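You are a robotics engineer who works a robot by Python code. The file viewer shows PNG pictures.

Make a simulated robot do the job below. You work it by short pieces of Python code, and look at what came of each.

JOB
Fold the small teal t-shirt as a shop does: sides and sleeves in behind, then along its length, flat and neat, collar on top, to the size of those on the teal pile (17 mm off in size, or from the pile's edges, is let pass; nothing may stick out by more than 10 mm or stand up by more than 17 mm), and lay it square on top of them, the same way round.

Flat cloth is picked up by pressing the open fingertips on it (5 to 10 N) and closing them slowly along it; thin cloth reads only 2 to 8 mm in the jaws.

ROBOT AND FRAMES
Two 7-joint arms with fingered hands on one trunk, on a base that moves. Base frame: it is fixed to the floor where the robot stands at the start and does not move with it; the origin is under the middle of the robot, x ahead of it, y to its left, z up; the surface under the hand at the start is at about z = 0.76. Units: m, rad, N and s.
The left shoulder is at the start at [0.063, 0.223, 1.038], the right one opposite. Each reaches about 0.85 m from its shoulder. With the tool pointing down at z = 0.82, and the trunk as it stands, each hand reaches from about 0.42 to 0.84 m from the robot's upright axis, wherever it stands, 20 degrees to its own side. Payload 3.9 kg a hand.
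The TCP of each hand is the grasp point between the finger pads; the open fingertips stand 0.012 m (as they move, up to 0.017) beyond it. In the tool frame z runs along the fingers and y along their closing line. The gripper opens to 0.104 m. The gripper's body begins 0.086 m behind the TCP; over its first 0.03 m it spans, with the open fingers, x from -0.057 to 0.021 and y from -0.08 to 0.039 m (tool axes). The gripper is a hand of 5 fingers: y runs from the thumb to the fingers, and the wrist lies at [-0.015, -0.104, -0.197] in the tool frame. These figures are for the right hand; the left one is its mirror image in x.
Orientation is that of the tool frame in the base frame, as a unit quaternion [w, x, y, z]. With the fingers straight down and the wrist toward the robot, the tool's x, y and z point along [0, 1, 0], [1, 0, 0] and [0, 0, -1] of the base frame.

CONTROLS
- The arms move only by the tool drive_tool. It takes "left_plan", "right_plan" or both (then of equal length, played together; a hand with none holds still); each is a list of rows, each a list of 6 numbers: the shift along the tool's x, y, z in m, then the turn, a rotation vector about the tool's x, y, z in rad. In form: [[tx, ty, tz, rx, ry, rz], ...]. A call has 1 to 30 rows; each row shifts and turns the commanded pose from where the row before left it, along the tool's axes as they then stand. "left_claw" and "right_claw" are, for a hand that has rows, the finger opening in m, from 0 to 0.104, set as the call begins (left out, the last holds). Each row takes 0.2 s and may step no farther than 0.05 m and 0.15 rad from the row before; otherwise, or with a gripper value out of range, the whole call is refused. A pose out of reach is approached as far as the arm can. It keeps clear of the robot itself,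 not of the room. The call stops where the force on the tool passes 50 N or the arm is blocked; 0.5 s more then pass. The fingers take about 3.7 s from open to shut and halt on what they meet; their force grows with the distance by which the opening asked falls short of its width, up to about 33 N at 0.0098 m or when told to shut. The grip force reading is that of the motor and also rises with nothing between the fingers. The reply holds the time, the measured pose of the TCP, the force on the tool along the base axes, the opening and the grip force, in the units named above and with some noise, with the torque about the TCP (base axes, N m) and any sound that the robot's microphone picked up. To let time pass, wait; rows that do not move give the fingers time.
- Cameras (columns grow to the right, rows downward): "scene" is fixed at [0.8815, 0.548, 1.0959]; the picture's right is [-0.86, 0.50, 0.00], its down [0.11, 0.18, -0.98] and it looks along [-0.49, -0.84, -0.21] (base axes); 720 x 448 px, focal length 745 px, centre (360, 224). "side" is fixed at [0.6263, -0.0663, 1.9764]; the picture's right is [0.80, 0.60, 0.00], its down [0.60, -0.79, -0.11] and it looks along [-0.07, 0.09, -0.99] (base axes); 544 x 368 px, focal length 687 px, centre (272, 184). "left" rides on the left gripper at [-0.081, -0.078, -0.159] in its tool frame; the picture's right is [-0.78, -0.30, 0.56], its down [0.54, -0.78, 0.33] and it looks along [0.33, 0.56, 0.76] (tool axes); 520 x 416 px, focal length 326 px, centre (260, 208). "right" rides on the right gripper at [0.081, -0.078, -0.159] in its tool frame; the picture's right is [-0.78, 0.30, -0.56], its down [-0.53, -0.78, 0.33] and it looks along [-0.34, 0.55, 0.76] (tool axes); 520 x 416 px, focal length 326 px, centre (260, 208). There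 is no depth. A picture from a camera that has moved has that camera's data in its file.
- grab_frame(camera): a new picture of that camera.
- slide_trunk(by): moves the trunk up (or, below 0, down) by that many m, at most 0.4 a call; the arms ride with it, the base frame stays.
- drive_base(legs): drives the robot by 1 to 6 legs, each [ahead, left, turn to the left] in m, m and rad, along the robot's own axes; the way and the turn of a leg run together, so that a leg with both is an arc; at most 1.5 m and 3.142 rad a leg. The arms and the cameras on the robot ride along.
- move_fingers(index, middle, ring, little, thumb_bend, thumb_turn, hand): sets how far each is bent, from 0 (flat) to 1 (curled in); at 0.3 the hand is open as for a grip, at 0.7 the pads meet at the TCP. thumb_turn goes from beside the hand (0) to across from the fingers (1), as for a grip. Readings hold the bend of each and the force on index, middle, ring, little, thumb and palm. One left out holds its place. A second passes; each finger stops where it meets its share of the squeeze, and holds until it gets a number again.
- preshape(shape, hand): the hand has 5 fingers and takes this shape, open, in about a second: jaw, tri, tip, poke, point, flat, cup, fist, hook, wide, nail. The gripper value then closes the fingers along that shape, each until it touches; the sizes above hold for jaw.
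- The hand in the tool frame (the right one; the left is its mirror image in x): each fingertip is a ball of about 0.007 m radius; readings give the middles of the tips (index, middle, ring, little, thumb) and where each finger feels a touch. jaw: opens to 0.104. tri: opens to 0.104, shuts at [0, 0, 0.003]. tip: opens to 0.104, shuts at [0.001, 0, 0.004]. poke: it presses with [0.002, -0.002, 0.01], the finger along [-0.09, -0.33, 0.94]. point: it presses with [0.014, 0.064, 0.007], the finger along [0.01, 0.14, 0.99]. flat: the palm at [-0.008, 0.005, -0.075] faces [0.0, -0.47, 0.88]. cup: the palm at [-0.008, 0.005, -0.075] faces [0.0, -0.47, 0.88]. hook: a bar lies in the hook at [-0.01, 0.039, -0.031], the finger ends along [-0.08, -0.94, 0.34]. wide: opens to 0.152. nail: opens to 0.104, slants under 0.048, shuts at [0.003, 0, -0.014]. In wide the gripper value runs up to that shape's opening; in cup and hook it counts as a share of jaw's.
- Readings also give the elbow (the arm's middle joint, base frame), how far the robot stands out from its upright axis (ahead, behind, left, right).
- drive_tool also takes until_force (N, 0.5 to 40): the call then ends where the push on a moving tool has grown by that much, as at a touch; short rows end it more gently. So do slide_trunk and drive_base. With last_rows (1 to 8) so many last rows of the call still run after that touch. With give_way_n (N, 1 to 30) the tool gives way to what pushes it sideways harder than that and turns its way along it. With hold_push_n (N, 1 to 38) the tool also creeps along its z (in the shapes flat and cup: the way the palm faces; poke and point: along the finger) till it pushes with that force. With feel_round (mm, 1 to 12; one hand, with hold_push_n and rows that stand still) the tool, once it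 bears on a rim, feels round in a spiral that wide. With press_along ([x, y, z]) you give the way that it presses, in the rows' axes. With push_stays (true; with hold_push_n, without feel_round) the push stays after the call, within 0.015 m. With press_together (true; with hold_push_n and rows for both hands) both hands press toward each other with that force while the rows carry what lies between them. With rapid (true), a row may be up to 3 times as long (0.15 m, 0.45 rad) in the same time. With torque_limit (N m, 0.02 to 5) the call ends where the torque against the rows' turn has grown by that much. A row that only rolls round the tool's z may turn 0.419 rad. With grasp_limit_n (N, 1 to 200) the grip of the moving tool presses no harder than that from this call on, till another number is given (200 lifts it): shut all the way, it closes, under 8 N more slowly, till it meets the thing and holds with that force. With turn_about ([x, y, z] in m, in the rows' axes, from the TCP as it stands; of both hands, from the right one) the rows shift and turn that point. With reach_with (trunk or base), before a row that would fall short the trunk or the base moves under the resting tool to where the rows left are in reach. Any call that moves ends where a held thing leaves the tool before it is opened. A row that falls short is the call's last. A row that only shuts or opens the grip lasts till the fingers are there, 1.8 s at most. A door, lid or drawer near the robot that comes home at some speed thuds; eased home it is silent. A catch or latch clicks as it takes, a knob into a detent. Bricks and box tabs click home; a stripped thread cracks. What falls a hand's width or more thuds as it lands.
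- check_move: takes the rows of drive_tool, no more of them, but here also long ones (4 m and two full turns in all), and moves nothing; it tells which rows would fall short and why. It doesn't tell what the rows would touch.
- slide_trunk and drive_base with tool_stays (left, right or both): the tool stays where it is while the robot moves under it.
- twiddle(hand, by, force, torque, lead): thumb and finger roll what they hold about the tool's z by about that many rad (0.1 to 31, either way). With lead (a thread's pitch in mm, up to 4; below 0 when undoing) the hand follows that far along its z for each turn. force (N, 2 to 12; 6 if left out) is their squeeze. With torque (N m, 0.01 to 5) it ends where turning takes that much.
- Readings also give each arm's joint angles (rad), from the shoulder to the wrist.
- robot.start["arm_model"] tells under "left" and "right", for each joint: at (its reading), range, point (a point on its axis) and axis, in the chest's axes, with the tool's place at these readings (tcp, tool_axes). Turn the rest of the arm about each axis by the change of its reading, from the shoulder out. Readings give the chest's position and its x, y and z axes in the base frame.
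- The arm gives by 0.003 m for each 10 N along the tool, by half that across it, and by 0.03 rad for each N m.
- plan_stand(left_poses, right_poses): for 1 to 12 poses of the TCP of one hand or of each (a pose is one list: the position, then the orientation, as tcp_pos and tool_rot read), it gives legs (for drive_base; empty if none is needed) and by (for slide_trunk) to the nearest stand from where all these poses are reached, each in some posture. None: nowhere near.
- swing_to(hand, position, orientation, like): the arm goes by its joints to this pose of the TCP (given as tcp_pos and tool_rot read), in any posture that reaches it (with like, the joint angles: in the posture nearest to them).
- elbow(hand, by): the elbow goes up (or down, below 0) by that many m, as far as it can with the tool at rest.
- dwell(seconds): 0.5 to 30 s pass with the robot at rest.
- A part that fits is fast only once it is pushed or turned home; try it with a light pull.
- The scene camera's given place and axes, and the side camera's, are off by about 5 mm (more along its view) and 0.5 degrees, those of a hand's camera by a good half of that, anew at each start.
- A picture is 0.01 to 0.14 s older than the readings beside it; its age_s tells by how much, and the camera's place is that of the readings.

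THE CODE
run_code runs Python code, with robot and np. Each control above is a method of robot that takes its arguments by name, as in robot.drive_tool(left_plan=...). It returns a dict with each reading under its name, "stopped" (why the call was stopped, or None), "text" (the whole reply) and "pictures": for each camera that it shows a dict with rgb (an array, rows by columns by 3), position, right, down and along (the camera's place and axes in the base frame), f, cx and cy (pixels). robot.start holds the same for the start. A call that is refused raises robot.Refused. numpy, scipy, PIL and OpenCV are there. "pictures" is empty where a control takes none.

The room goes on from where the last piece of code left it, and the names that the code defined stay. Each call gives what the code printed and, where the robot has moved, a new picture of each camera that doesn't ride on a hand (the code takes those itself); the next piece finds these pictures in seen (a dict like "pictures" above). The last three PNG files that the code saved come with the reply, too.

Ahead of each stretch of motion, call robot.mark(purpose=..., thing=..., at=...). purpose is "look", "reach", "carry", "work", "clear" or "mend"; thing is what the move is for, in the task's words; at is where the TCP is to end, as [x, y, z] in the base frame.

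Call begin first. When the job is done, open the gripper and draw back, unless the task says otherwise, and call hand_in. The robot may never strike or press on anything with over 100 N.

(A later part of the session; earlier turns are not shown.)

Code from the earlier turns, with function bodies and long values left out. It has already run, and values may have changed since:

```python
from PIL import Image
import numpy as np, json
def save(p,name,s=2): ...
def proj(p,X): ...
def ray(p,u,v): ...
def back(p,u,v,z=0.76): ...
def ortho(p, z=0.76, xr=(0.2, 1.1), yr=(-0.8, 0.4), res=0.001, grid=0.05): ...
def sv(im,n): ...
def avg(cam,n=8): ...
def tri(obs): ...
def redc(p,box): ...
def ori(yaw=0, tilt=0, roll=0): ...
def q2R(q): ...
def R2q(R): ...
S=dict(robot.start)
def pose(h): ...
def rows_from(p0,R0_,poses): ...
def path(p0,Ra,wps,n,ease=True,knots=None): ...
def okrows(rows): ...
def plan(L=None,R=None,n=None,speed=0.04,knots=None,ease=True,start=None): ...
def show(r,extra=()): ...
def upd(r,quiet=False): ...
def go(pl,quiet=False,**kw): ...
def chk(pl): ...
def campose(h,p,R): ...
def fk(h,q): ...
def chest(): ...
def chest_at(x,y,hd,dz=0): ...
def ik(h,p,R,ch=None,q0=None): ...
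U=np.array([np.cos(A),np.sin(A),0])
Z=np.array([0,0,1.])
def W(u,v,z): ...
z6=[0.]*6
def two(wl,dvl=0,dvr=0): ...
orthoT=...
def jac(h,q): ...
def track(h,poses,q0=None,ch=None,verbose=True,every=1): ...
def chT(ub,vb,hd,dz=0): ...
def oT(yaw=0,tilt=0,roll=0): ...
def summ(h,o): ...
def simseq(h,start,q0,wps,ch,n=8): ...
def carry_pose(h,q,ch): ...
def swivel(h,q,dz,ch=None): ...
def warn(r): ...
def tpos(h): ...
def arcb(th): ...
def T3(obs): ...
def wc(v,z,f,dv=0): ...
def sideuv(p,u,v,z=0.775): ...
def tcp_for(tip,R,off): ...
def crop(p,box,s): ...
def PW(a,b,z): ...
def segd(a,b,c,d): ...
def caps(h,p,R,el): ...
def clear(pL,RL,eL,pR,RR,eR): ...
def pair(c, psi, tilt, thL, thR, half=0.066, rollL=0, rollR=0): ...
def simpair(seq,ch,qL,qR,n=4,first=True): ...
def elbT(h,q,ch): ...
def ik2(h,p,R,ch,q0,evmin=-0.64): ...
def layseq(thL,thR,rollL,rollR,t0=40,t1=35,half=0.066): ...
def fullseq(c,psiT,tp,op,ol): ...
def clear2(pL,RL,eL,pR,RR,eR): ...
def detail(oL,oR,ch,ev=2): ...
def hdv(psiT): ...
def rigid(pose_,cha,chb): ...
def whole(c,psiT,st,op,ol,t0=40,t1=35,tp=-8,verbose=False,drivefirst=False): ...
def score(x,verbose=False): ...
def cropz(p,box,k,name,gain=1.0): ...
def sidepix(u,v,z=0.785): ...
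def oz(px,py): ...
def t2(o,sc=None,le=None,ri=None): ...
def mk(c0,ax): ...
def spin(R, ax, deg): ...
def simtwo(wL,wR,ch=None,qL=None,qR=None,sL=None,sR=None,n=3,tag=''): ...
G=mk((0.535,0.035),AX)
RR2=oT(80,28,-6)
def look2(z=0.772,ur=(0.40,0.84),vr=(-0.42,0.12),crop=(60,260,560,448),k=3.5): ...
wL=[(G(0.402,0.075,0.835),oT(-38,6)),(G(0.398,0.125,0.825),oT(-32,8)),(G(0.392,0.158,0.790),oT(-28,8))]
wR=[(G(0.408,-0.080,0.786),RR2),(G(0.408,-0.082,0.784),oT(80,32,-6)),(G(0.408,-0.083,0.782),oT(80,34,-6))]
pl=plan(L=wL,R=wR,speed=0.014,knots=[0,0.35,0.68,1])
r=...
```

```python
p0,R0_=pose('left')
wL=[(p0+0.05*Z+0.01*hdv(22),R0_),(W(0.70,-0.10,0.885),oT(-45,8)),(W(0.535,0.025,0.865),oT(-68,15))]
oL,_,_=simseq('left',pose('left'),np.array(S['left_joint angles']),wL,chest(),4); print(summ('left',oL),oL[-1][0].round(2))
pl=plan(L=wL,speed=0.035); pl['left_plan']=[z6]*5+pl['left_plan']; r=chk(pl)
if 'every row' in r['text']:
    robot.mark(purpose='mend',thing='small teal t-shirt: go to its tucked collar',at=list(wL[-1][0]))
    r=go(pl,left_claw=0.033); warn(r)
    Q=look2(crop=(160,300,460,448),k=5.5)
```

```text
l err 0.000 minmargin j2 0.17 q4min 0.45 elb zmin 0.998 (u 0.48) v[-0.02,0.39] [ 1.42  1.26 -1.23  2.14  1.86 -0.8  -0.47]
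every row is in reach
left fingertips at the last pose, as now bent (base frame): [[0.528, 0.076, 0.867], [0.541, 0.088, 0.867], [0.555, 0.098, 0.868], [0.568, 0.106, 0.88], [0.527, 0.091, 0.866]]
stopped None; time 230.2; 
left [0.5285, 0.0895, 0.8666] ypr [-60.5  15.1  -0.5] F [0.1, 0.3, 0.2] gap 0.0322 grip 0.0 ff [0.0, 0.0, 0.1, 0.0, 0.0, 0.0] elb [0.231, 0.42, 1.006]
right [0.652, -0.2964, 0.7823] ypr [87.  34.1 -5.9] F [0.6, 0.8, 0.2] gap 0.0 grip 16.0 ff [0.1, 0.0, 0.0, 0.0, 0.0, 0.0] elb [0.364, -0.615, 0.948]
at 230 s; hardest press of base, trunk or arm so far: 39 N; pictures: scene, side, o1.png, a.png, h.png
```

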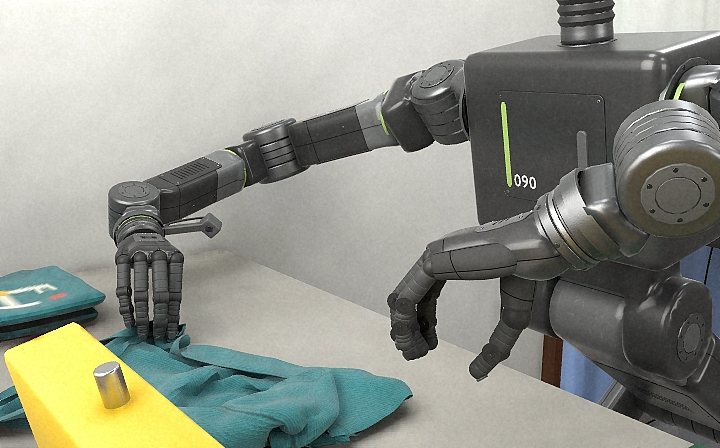

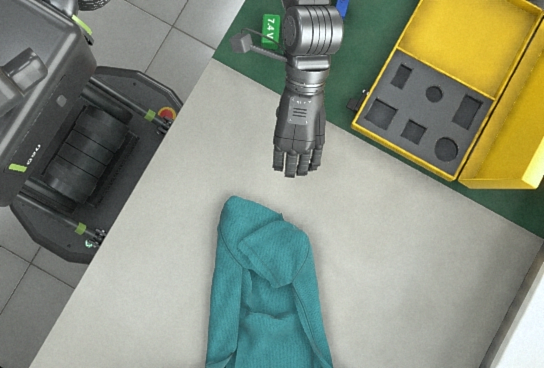

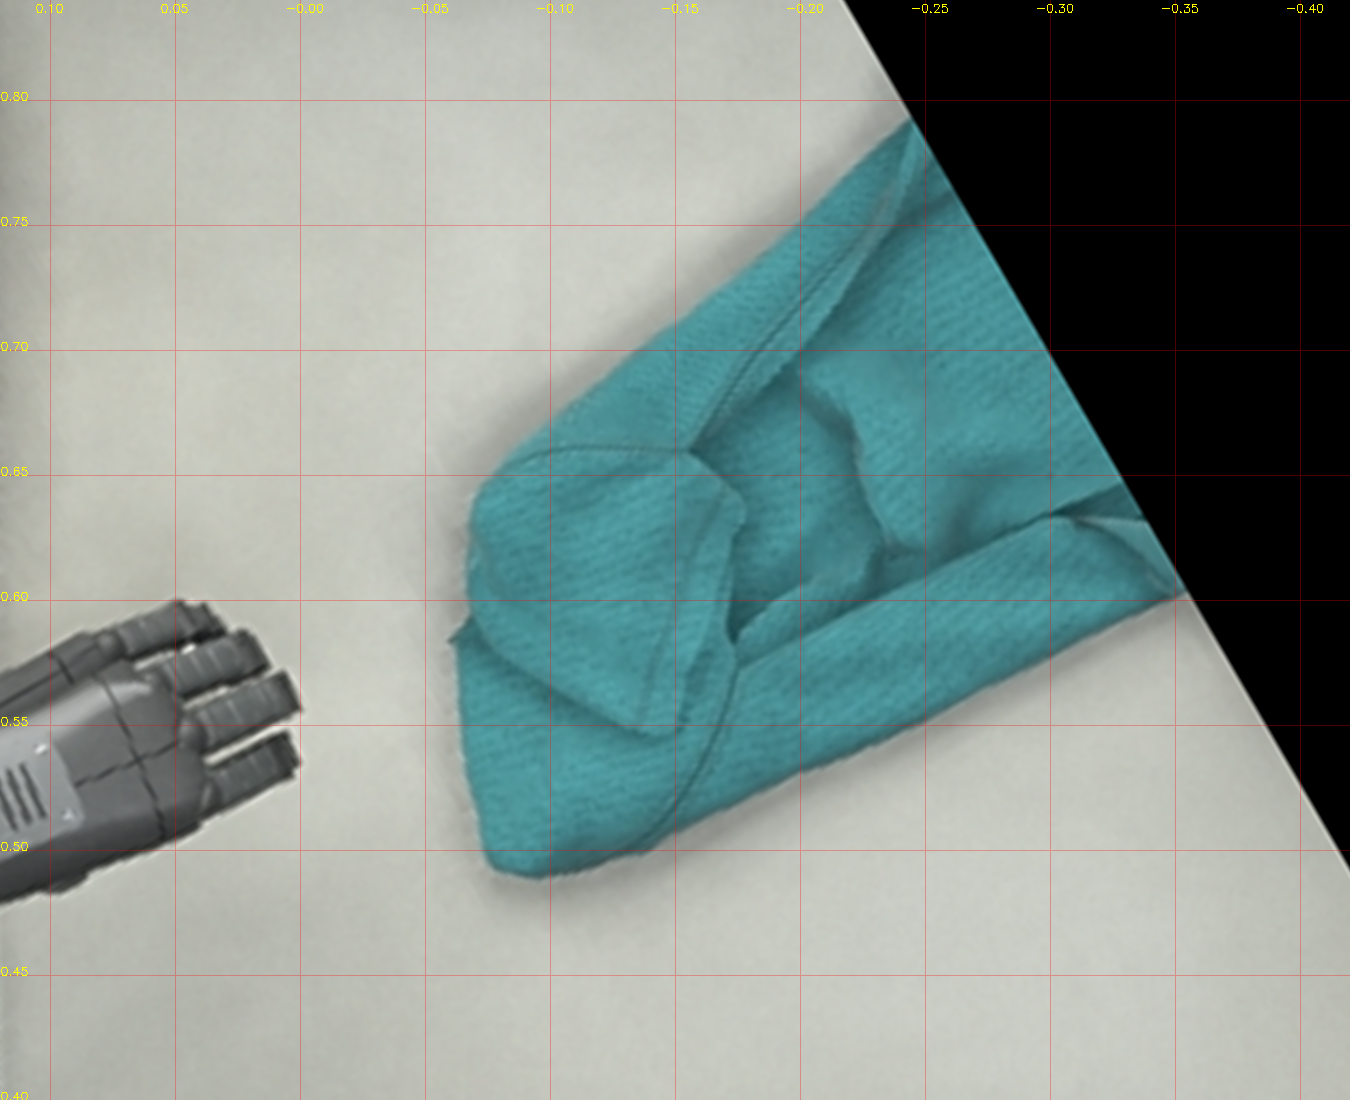

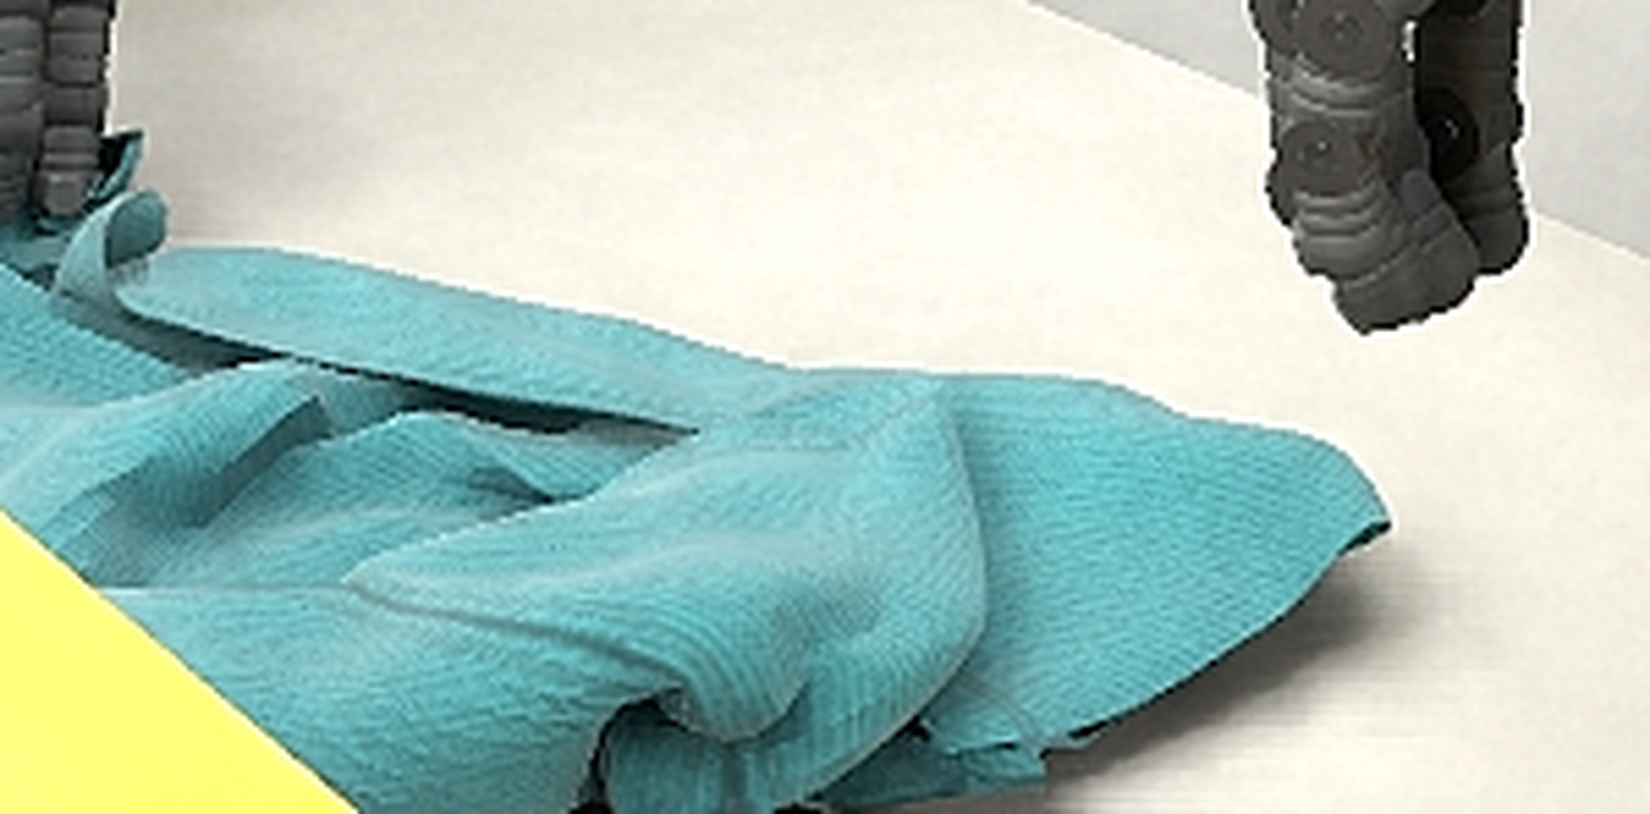

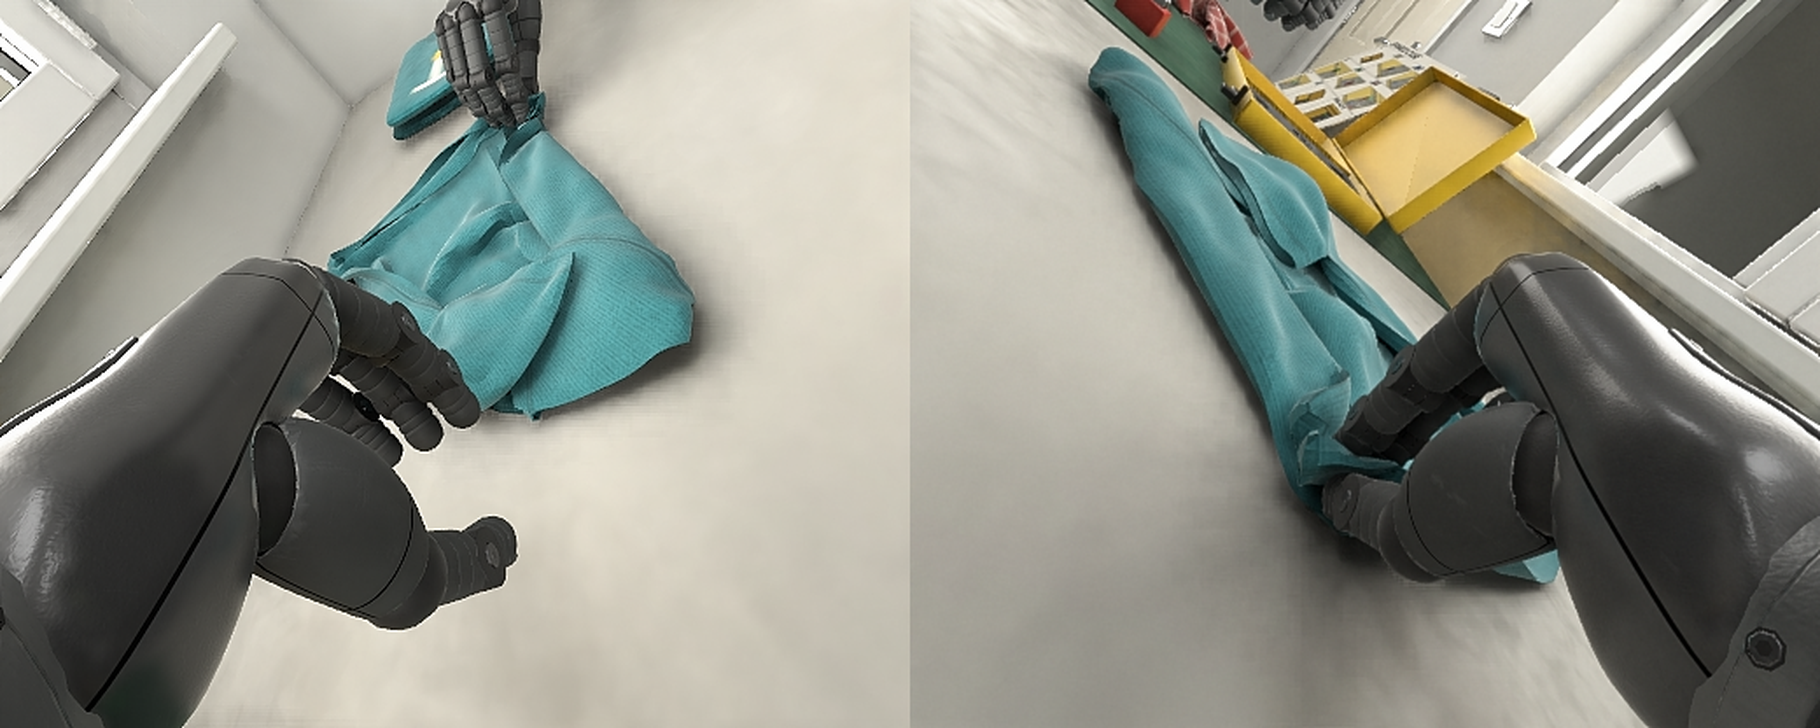

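```python
wL=[(W(0.68,-0.11,0.875),oT(-48,10)),(W(0.815,-0.255,0.845),oT(-30,8))]
oL,_,_=simseq('left',pose('left'),np.array(S['left_joint angles']),wL,chest(),4); print(summ('left',oL),oL[-1][0].round(2))
pl=plan(L=wL,speed=0.04); r=chk(pl)
if 'every row' in r['text']:
    robot.mark(purpose='mend',thing='small teal t-shirt: take the far hem corner to hang it out',at=list(W(0.82,-0.27,0.776)))
    r=go(pl); warn(r)
    Q={c:avg(c,6) for c in ['scene','left','right']}
    cropz(Q['left'],(180,130,520,416),4,'b.png',1.3)
    sv(orthoT(Q['left'],z=0.772,ur=(0.68,0.92),vr=(-0.40,-0.16),res=0.00025),'o1.png')
```

```text
l err 0.000 minmargin j2 0.30 q4min 0.73 elb zmin 0.999 (u 0.37) v[0.03,0.36] [ 1.67 -0.1  -1.4   0.73  1.11 -0.88  0.39]
every row is in reach
left fingertips at the last pose, as now bent (base frame): [[0.857, -0.17, 0.844], [0.865, -0.155, 0.844], [0.871, -0.139, 0.848], [0.877, -0.126, 0.86], [0.817, -0.146, 0.838]]
stopped None; time 233.8; 
left [0.8384, -0.1556, 0.8445] ypr [-23.6   7.8   0.5] F [-0.1, 0.3, -0.1] gap 0.0322 grip 0.0 ff [0.0, 0.0, 0.0, 0.1, 0.0, 0.0] elb [0.4811, 0.095, 1.016]
right [0.6521, -0.2971, 0.7821] ypr [87.  34.1 -5.9] F [0.9, 1.2, 0.2] gap 0.0 grip 15.7 ff [0.0, 0.1, 0.1, 0.0, 0.0, 0.0] elb [0.363, -0.615, 0.95]
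at 234 s; hardest press of base, trunk or arm so far: 39 N; pictures: scene, side, b.png, o1.png
```

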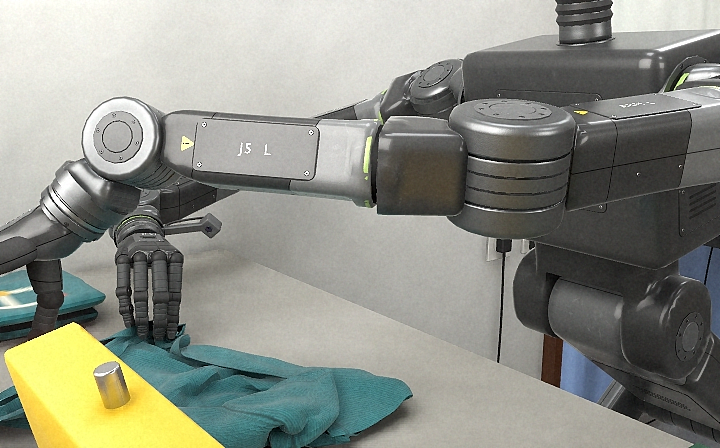

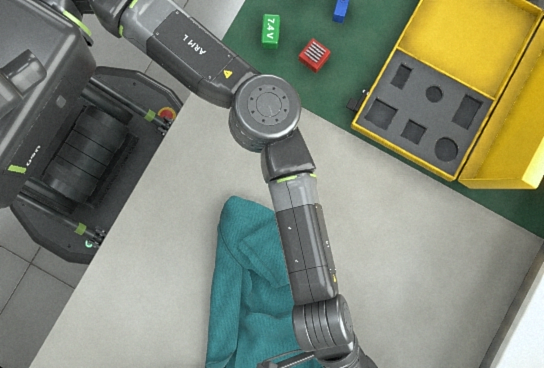

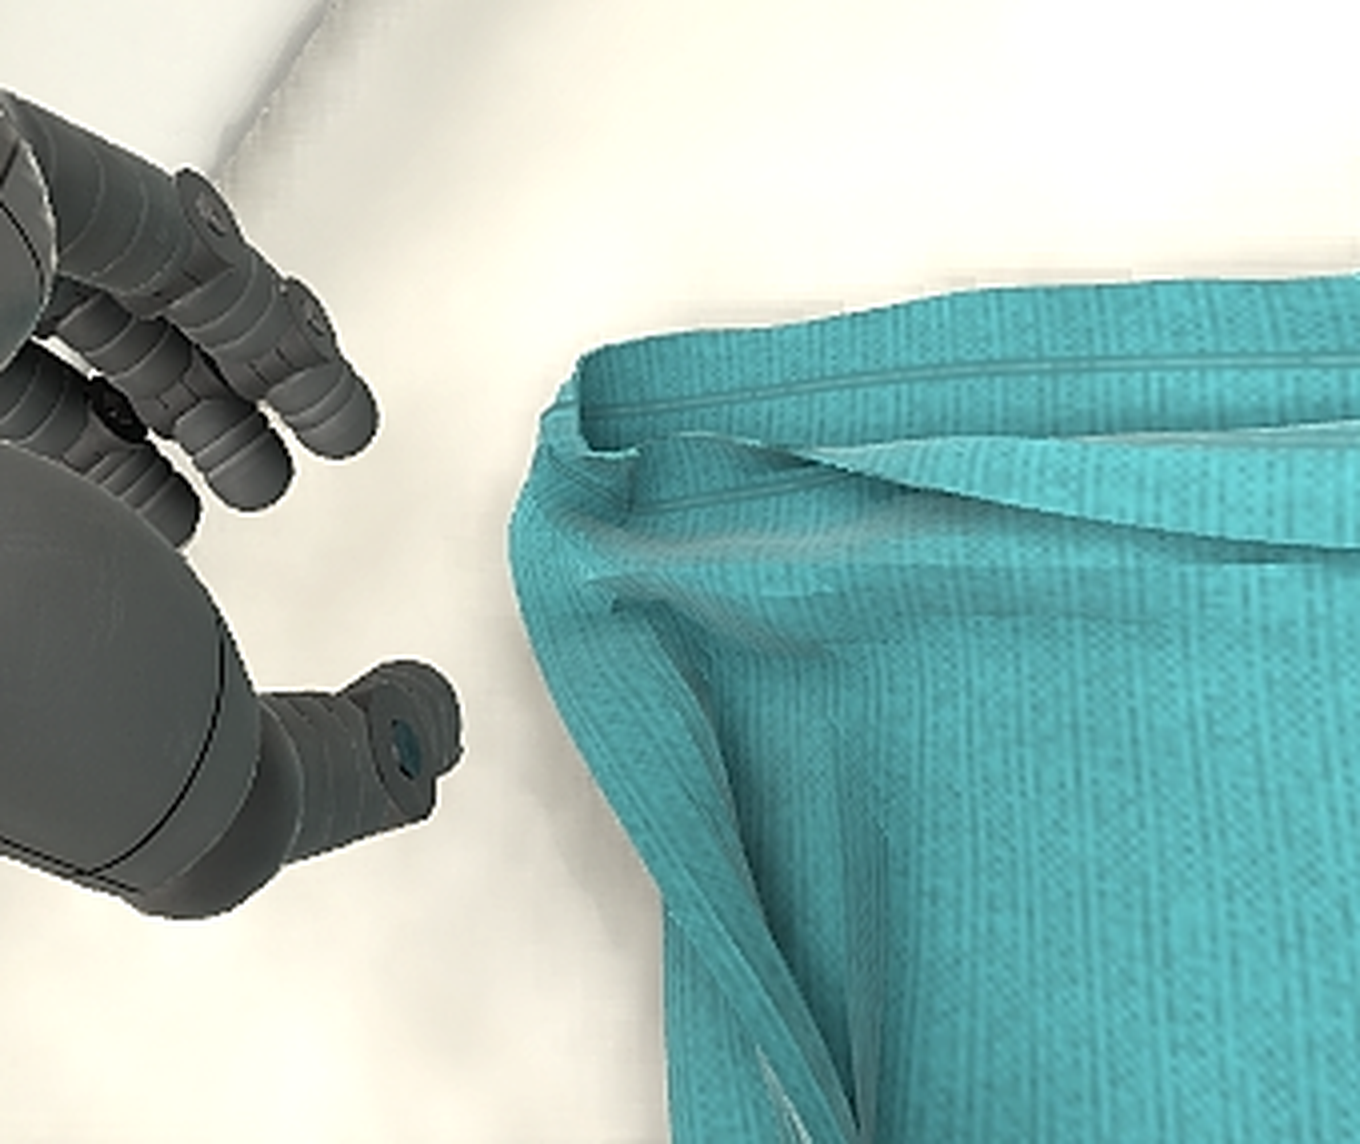

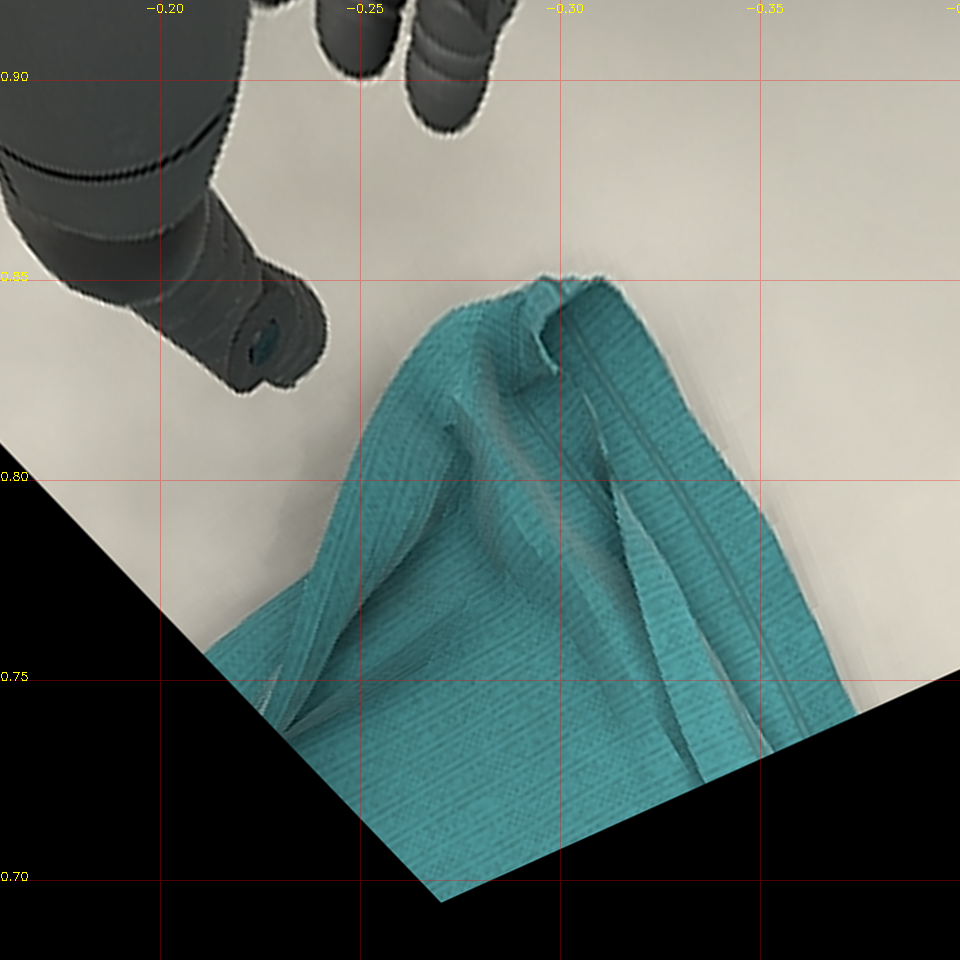

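```python
for yaw,t in [(-38,2),(-30,2),(-25,4),(-20,0)]:
    RLg=oT(yaw,t); gL=W(0.829,-0.303,0.779)
    wL=[(gL+0.03*Z,RLg),(gL,RLg)]
    oL,_,_=simseq('left',pose('left'),np.array(S['left_joint angles']),wL,chest(),4); print(yaw,t,summ('left',oL),oL[-1][0].round(2))
    r=chk(plan(L=wL,speed=0.02))
def hem(c,z,ax,half=0.118): 
    return W(*c,z)+half*hdv(ax+90),W(*c,z)-half*hdv(ax+90)
pts=[((0.70,-0.31),0.84,-66,(-35,8),(80,25)),((0.62,-0.15),1.05,-74,(-50,15),(75,5)),((0.56,0.03),1.24,-80,(-55,25),(70,-10)),((0.59,-0.14),1.08,-80,(-50,10),(70,5)),((0.625,-0.385),0.79,-80,(-40,5),(65,30))]
wL=[(hem(c,z,ax)[0],oT(*l)) for c,z,ax,l,rr in pts]; wR=[(hem(c,z,ax)[1],oT(*rr)) for c,z,ax,l,rr in pts]
st={}
for i in range(len(pts)): st=simtwo(wL[i:i+1],wR[i:i+1],tag=str(i),**st)
```

```text
-38 2 l err 0.034 minmargin j2 0.06 q4min 0.26 elb zmin 1.007 (u 0.47) v[-0.05,0.00] [ 1.65 -0.34 -1.67  0.26  1.66 -0.77 -0.07]
left hand would fall short: row 3, 4, 5 (row 3: joint 2 at its end (1 is at the shoulder); short by 0.01 m and 0.017 rad; the last pose is in reach with the trunk moved by -0.1 m; with reach_with the robot looks for a place from which the rows are in reach)
left fingertips at the last pose, as now bent (base frame): [[0.876, -0.217, 0.776], [0.886, -0.203, 0.776], [0.894, -0.188, 0.78], [0.903, -0.176, 0.792], [0.839, -0.188, 0.775]]
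-30 2 l err 0.040 minmargin j2 0.08 q4min 0.33 elb zmin 1.003 (u 0.47) v[-0.04,0.00] [ 1.63 -0.32 -1.51  0.33  1.31 -0.81  0.21]
left hand would fall short: row 3, 4, 5 (row 3: joint 2 at its end (1 is at the shoulder); short by 0.009 m and 0.017 rad; the last pose is in reach with the trunk moved by -0.1 m; with reach_with the robot looks for a place from which the rows are in reach)
left fingertips at the last pose, as now bent (base frame): [[0.878, -0.214, 0.776], [0.886, -0.199, 0.776], [0.892, -0.183, 0.78], [0.9, -0.17, 0.792], [0.837, -0.191, 0.775]]
-25 4 l err 0.026 minmargin j2 0.00 q4min 0.20 elb zmin 1.005 (u 0.46) v[-0.07,0.00] [ 1.64 -0.4  -1.73  0.2   1.49 -0.74  0.26]
left hand would fall short: row 3, 4, 5 (row 3: joint 2 at its end (1 is at the shoulder); short by 0.005 m and 0.0 rad; the last pose is in reach with the trunk moved by -0.05 m; with reach_with the robot looks for a place from which the rows are in reach)
left fingertips at the last pose, as now bent (base frame): [[0.88, -0.213, 0.777], [0.886, -0.197, 0.777], [0.891, -0.181, 0.781], [0.896, -0.167, 0.793], [0.837, -0.193, 0.775]]
-20 0 l err 0.050 minmargin j2 0.03 q4min 0.26 elb zmin 1.005 (u 0.46) v[-0.06,-0.00] [ 1.63 -0.37 -1.45  0.26  1.15 -0.88  0.4 ]
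left hand would fall short: row 3, 4, 5 (row 3: joint 2 at its end (1 is at the shoulder); short by 0.016 m and 0.052 rad; the last pose is in reach with the trunk moved by -0.1 m; with reach_with the robot looks for a place from which the rows are in reach)
left fingertips at the last pose, as now bent (base frame): [[0.881, -0.211, 0.775], [0.885, -0.195, 0.775], [0.889, -0.178, 0.779], [0.894, -0.164, 0.791], [0.836, -0.195, 0.776]]
0 cl 0.085 cam fing at 2 
     l err 0.000 minmargin j2 0.32 q4min 0.75 elb zmin 1.010 (u 0.49) v[0.03,0.03] [ 1.6 -0.1 -1.4  0.8  1.2 -0.9  0.3] 
     r err 0.000 minmargin j5 0.35 q4min 1.60 elb zmin 0.960 (u 0.29) v[-0.66,-0.66] [ 1.3  1.2 -1.2  1.7  2.4 -1.  -1.2]
1 cl 0.069 cam fing at 2 
     l err 0.000 minmargin j2 0.56 q4min 1.10 elb zmin 1.033 (u 0.49) v[0.11,0.21] [ 1.8  0.5 -1.2  1.4  1.5 -1.1  0. ] 
     r err 0.000 minmargin j4 0.50 q4min 1.92 elb zmin 1.014 (u 0.32) v[-0.65,-0.57] [ 2.   0.7 -1.3  2.   2.  -1.2  0. ]
2 cl 0.047 cam fing at 2 
     l err 0.000 minmargin j6 0.56 q4min 1.15 elb zmin 1.095 (u 0.44) v[0.24,0.28] [ 2.1  0.7 -0.9  1.1  1.9 -1.5 -0.3] 
     r err 0.000 minmargin j2 0.27 q4min 0.94 elb zmin 1.184 (u 0.43) v[-0.50,-0.30] [ 2.6 -0.1 -1.2  0.9  2.1 -1.7  0.2]
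3 cl 0.050 cam fing at 0 
     l err 0.000 minmargin j6 0.64 q4min 1.29 elb zmin 1.109 (u 0.46) v[0.20,0.26] [ 2.   0.4 -1.2  1.3  1.6 -1.3  0.1] 
     r err 0.000 minmargin j4 0.50 q4min 1.43 elb zmin 1.153 (u 0.41) v[-0.56,-0.40] [ 2.2  0.7 -1.3  2.   2.  -1.2  0.3]
4 cl 0.067 cam fing at 0 
     l err 0.000 minmargin j2 0.09 q4min 0.64 elb zmin 0.996 (u 0.47) v[-0.04,0.15] [ 1.6 -0.3 -1.5  0.6  1.2 -0.8  0.4] 
     r err 0.000 minmargin j5 0.06 q4min 1.99 elb zmin 1.028 (u 0.19) v[-0.69,-0.65] [ 1.3  1.6 -1.5  2.   2.8 -0.6 -1.7]
at 234 s; hardest press of base, trunk or arm so far: 39 N; pictures: scene, side
```

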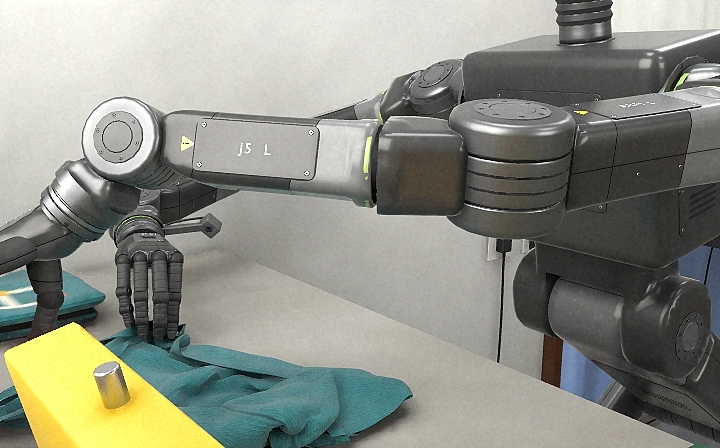

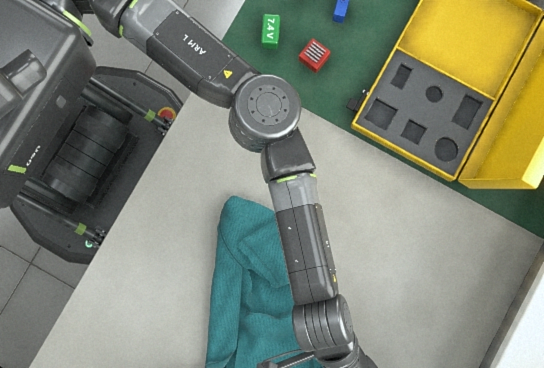

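```python
RLg=oT(-35,10); gL=W(0.825,-0.298,0.781)
wL=[(gL+0.03*Z-0.003*U,RLg),(gL,RLg)]
pl=plan(L=wL,speed=0.016); r=chk(pl); r2=chk(plan(L=wL+[(gL-0.007*Z,RLg)],speed=0.016))
if 'every row' in r2['text']:
    r=go(pl,left_claw=0.036); warn(r)
    r=go({'left_plan':[z6]*6},hold_push_n=7); warn(r); print(S['left_fingertips'])
    cropz(avg('left',4),(200,150,440,380),4.5,'b.png',1.3)
```

```text
every row is in reach
left fingertips at the last pose, as now bent (base frame): [[0.873, -0.212, 0.781], [0.881, -0.197, 0.781], [0.889, -0.182, 0.785], [0.896, -0.168, 0.797], [0.834, -0.185, 0.774]]
every row is in reach
left fingertips at the last pose, as now bent (base frame): [[0.873, -0.212, 0.774], [0.881, -0.197, 0.774], [0.889, -0.182, 0.778], [0.896, -0.168, 0.79], [0.834, -0.185, 0.767]]
stopped None; time 236.6; 
left [0.8547, -0.195, 0.7818] ypr [-27.5  10.1  -0.4] F [-0.3, 0.3, -0.1] gap 0.035 grip 0.0 ff [0.1, 0.0, 0.0, 0.0, 0.1, 0.1] elb [0.467, 0.019, 0.988]
right [0.6521, -0.2969, 0.7821] ypr [87.  34.1 -5.9] F [0.9, 1.4, 0.4] gap 0.0 grip 15.9 ff [0.0, 0.0, 0.0, 0.1, 0.1, 0.0] elb [0.363, -0.615, 0.95]
stopped None; time 238.3; 
left [0.8553, -0.1964, 0.7779] ypr [-27.6  10.   -0.1] F [-0.9, 1.1, 6.3] gap 0.036 grip 0.1 ff [0.0, 0.0, 0.0, 0.1, 0.1, 0.1] elb [0.462, -0.0, 0.992]
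right [0.6516, -0.2972, 0.782] ypr [87.  34.1 -5.9] F [0.9, 1.2, 0.4] gap 0.0 grip 15.9 ff [0.1, 0.1, 0.0, 0.0, 0.0, 0.0] elb [0.364, -0.615, 0.949]
[[-0.0061, 0.0245, 0.0044], [0.0118, 0.0246, 0.0047], [0.0288, 0.0261, 0.0012], [0.0428, 0.0277, -0.0116], [0.0003, -0.0266, 0.003]]
at 238 s; hardest press of base, trunk or arm so far: 39 N; pictures: scene, side, b.png
```

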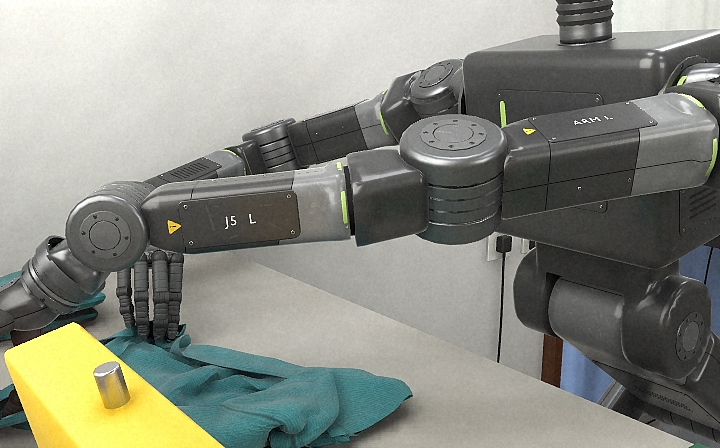

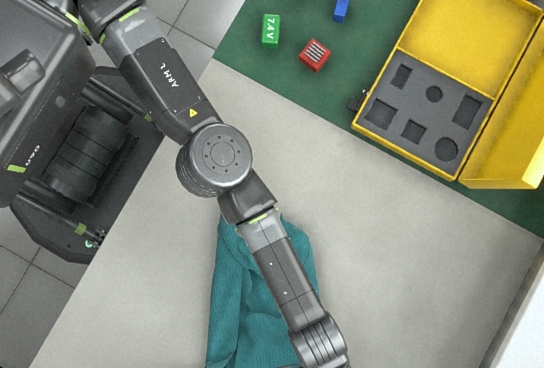

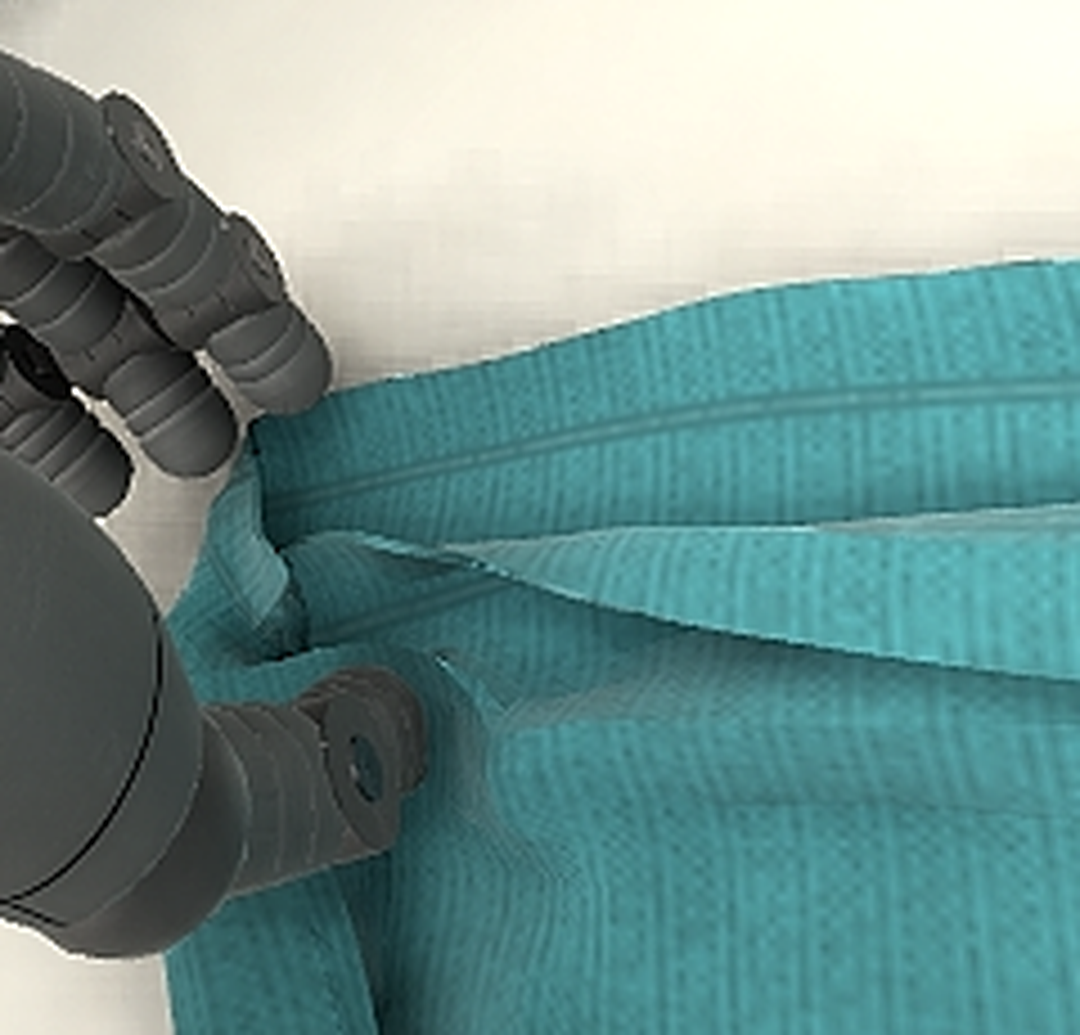

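```python
r=go({'left_plan':[z6]*4},left_claw=0.022,hold_push_n=7); warn(r)
r=go({'left_plan':[z6]*4},hold_push_n=7); warn(r)
r=go({'left_plan':[z6]*6},hold_push_n=7,left_claw=0.0,grasp_limit_n=16); warn(r); print(S['left_fingertips'])
a_,b_=hem((0.695,-0.315),0.865,-69,0.114)
wL=[(W(0.820,-0.292,0.805),oT(-35,10)),(a_,oT(-38,10))]; wR=[(W(0.606,-0.372,0.805),oT(80,30,-4)),(b_,oT(80,18))]
simtwo(wL,wR)
pl=plan(L=wL,R=wR,speed=0.018); r=chk(pl)
if 'every row' in r['text']:
    robot.mark(purpose='mend',thing='small teal t-shirt: hang it by the hem so that it falls straight',at=list(W(0.56,0.03,1.24)))
    r=go(pl); warn(r)
    Q=look2(crop=(0,200,500,448))
```

```text
stopped None; time 240.3; 
left [0.8561, -0.1974, 0.7723] ypr [-27.6  10.4  -0.3] F [0.6, -0.4, 7.5] gap 0.014 grip 1.3 ff [0.0, 0.0, 0.0, 0.0, 0.0, 0.0] elb [0.459, -0.01, 0.992]
right [0.6516, -0.2974, 0.782] ypr [87.  34.1 -5.9] F [0.6, 1.3, 0.4] gap 0.0 grip 16.2 ff [0.1, 0.0, 0.0, 0.1, 0.0, 0.0] elb [0.363, -0.615, 0.949]
stopped None; time 241.6; 
left [0.8558, -0.1974, 0.773] ypr [-27.6  10.4  -0.3] F [0.8, -0.9, 8.0] gap 0.0088 grip 0.4 ff [0.1, 0.0, 0.0, 0.0, 0.0, 0.1] elb [0.459, -0.009, 0.992]
right [0.6515, -0.2974, 0.7821] ypr [87.  34.1 -5.9] F [0.6, 1.4, 0.2] gap 0.0 grip 16.0 ff [0.0, 0.0, 0.0, 0.1, 0.0, 0.0] elb [0.364, -0.615, 0.949]
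stopped None; time 243.2; 
left [0.8555, -0.197, 0.7724] ypr [-27.6  10.3  -0.3] F [-0.7, 0.4, 6.6] gap 0.0042 grip 15.8 ff [0.0, 0.0, 0.1, 0.1, 0.1, 0.1] elb [0.459, -0.009, 0.992]
right [0.6514, -0.2974, 0.7823] ypr [87.  34.1 -5.9] F [0.7, 1.3, 0.4] gap 0.0 grip 15.9 ff [0.0, 0.0, 0.1, 0.1, 0.0, 0.2] elb [0.364, -0.615, 0.949]
[[-0.0062, 0.0092, 0.0043], [0.0112, 0.0078, 0.0039], [0.0279, 0.0015, -0.0001], [0.043, 0.003, -0.0117], [-0.0009, -0.0047, 0.0015]]
 cl 0.068 cam fing at 5 
     l err 0.000 minmargin j2 0.06 q4min 0.27 elb zmin 0.990 (u 0.46) v[-0.05,0.03] [ 1.7 -0.1 -1.3  0.8  1.2 -0.9  0.2] 
     r err 0.000 minmargin j5 0.30 q4min 1.56 elb zmin 0.953 (u 0.29) v[-0.66,-0.66] [ 1.4  1.2 -1.2  1.7  2.2 -1.1 -1. ]
every row is in reach
left fingertips at the last pose, as now bent (base frame): [[0.834, -0.184, 0.859], [0.841, -0.168, 0.858], [0.845, -0.151, 0.861], [0.853, -0.138, 0.874], [0.824, -0.172, 0.859]]
right fingertips at the last pose, as now bent (base frame): [[0.625, -0.275, 0.862], [0.639, -0.277, 0.862], [0.656, -0.282, 0.864], [0.671, -0.285, 0.877], [0.63, -0.289, 0.859]]
stopped None; time 246.1; 
left [0.8293, -0.173, 0.8606] ypr [-31.1  10.    0.2] F [-0.4, 1.0, -0.1] gap 0.0003 grip 16.5 ff [0.0, 0.0, 0.0, 0.1, 0.0, 0.1] elb [0.482, 0.104, 1.029]
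right [0.628, -0.2806, 0.865] ypr [86.9 18.   0. ] F [0.8, 0.5, 0.2] gap 0.0 grip 16.0 ff [0.1, 0.0, 0.0, 0.0, 0.0, 0.1] elb [0.384, -0.614, 0.999]
at 247 s; hardest press of base, trunk or arm so far: 39 N; pictures: scene, side, o1.png, a.png, h.png
```

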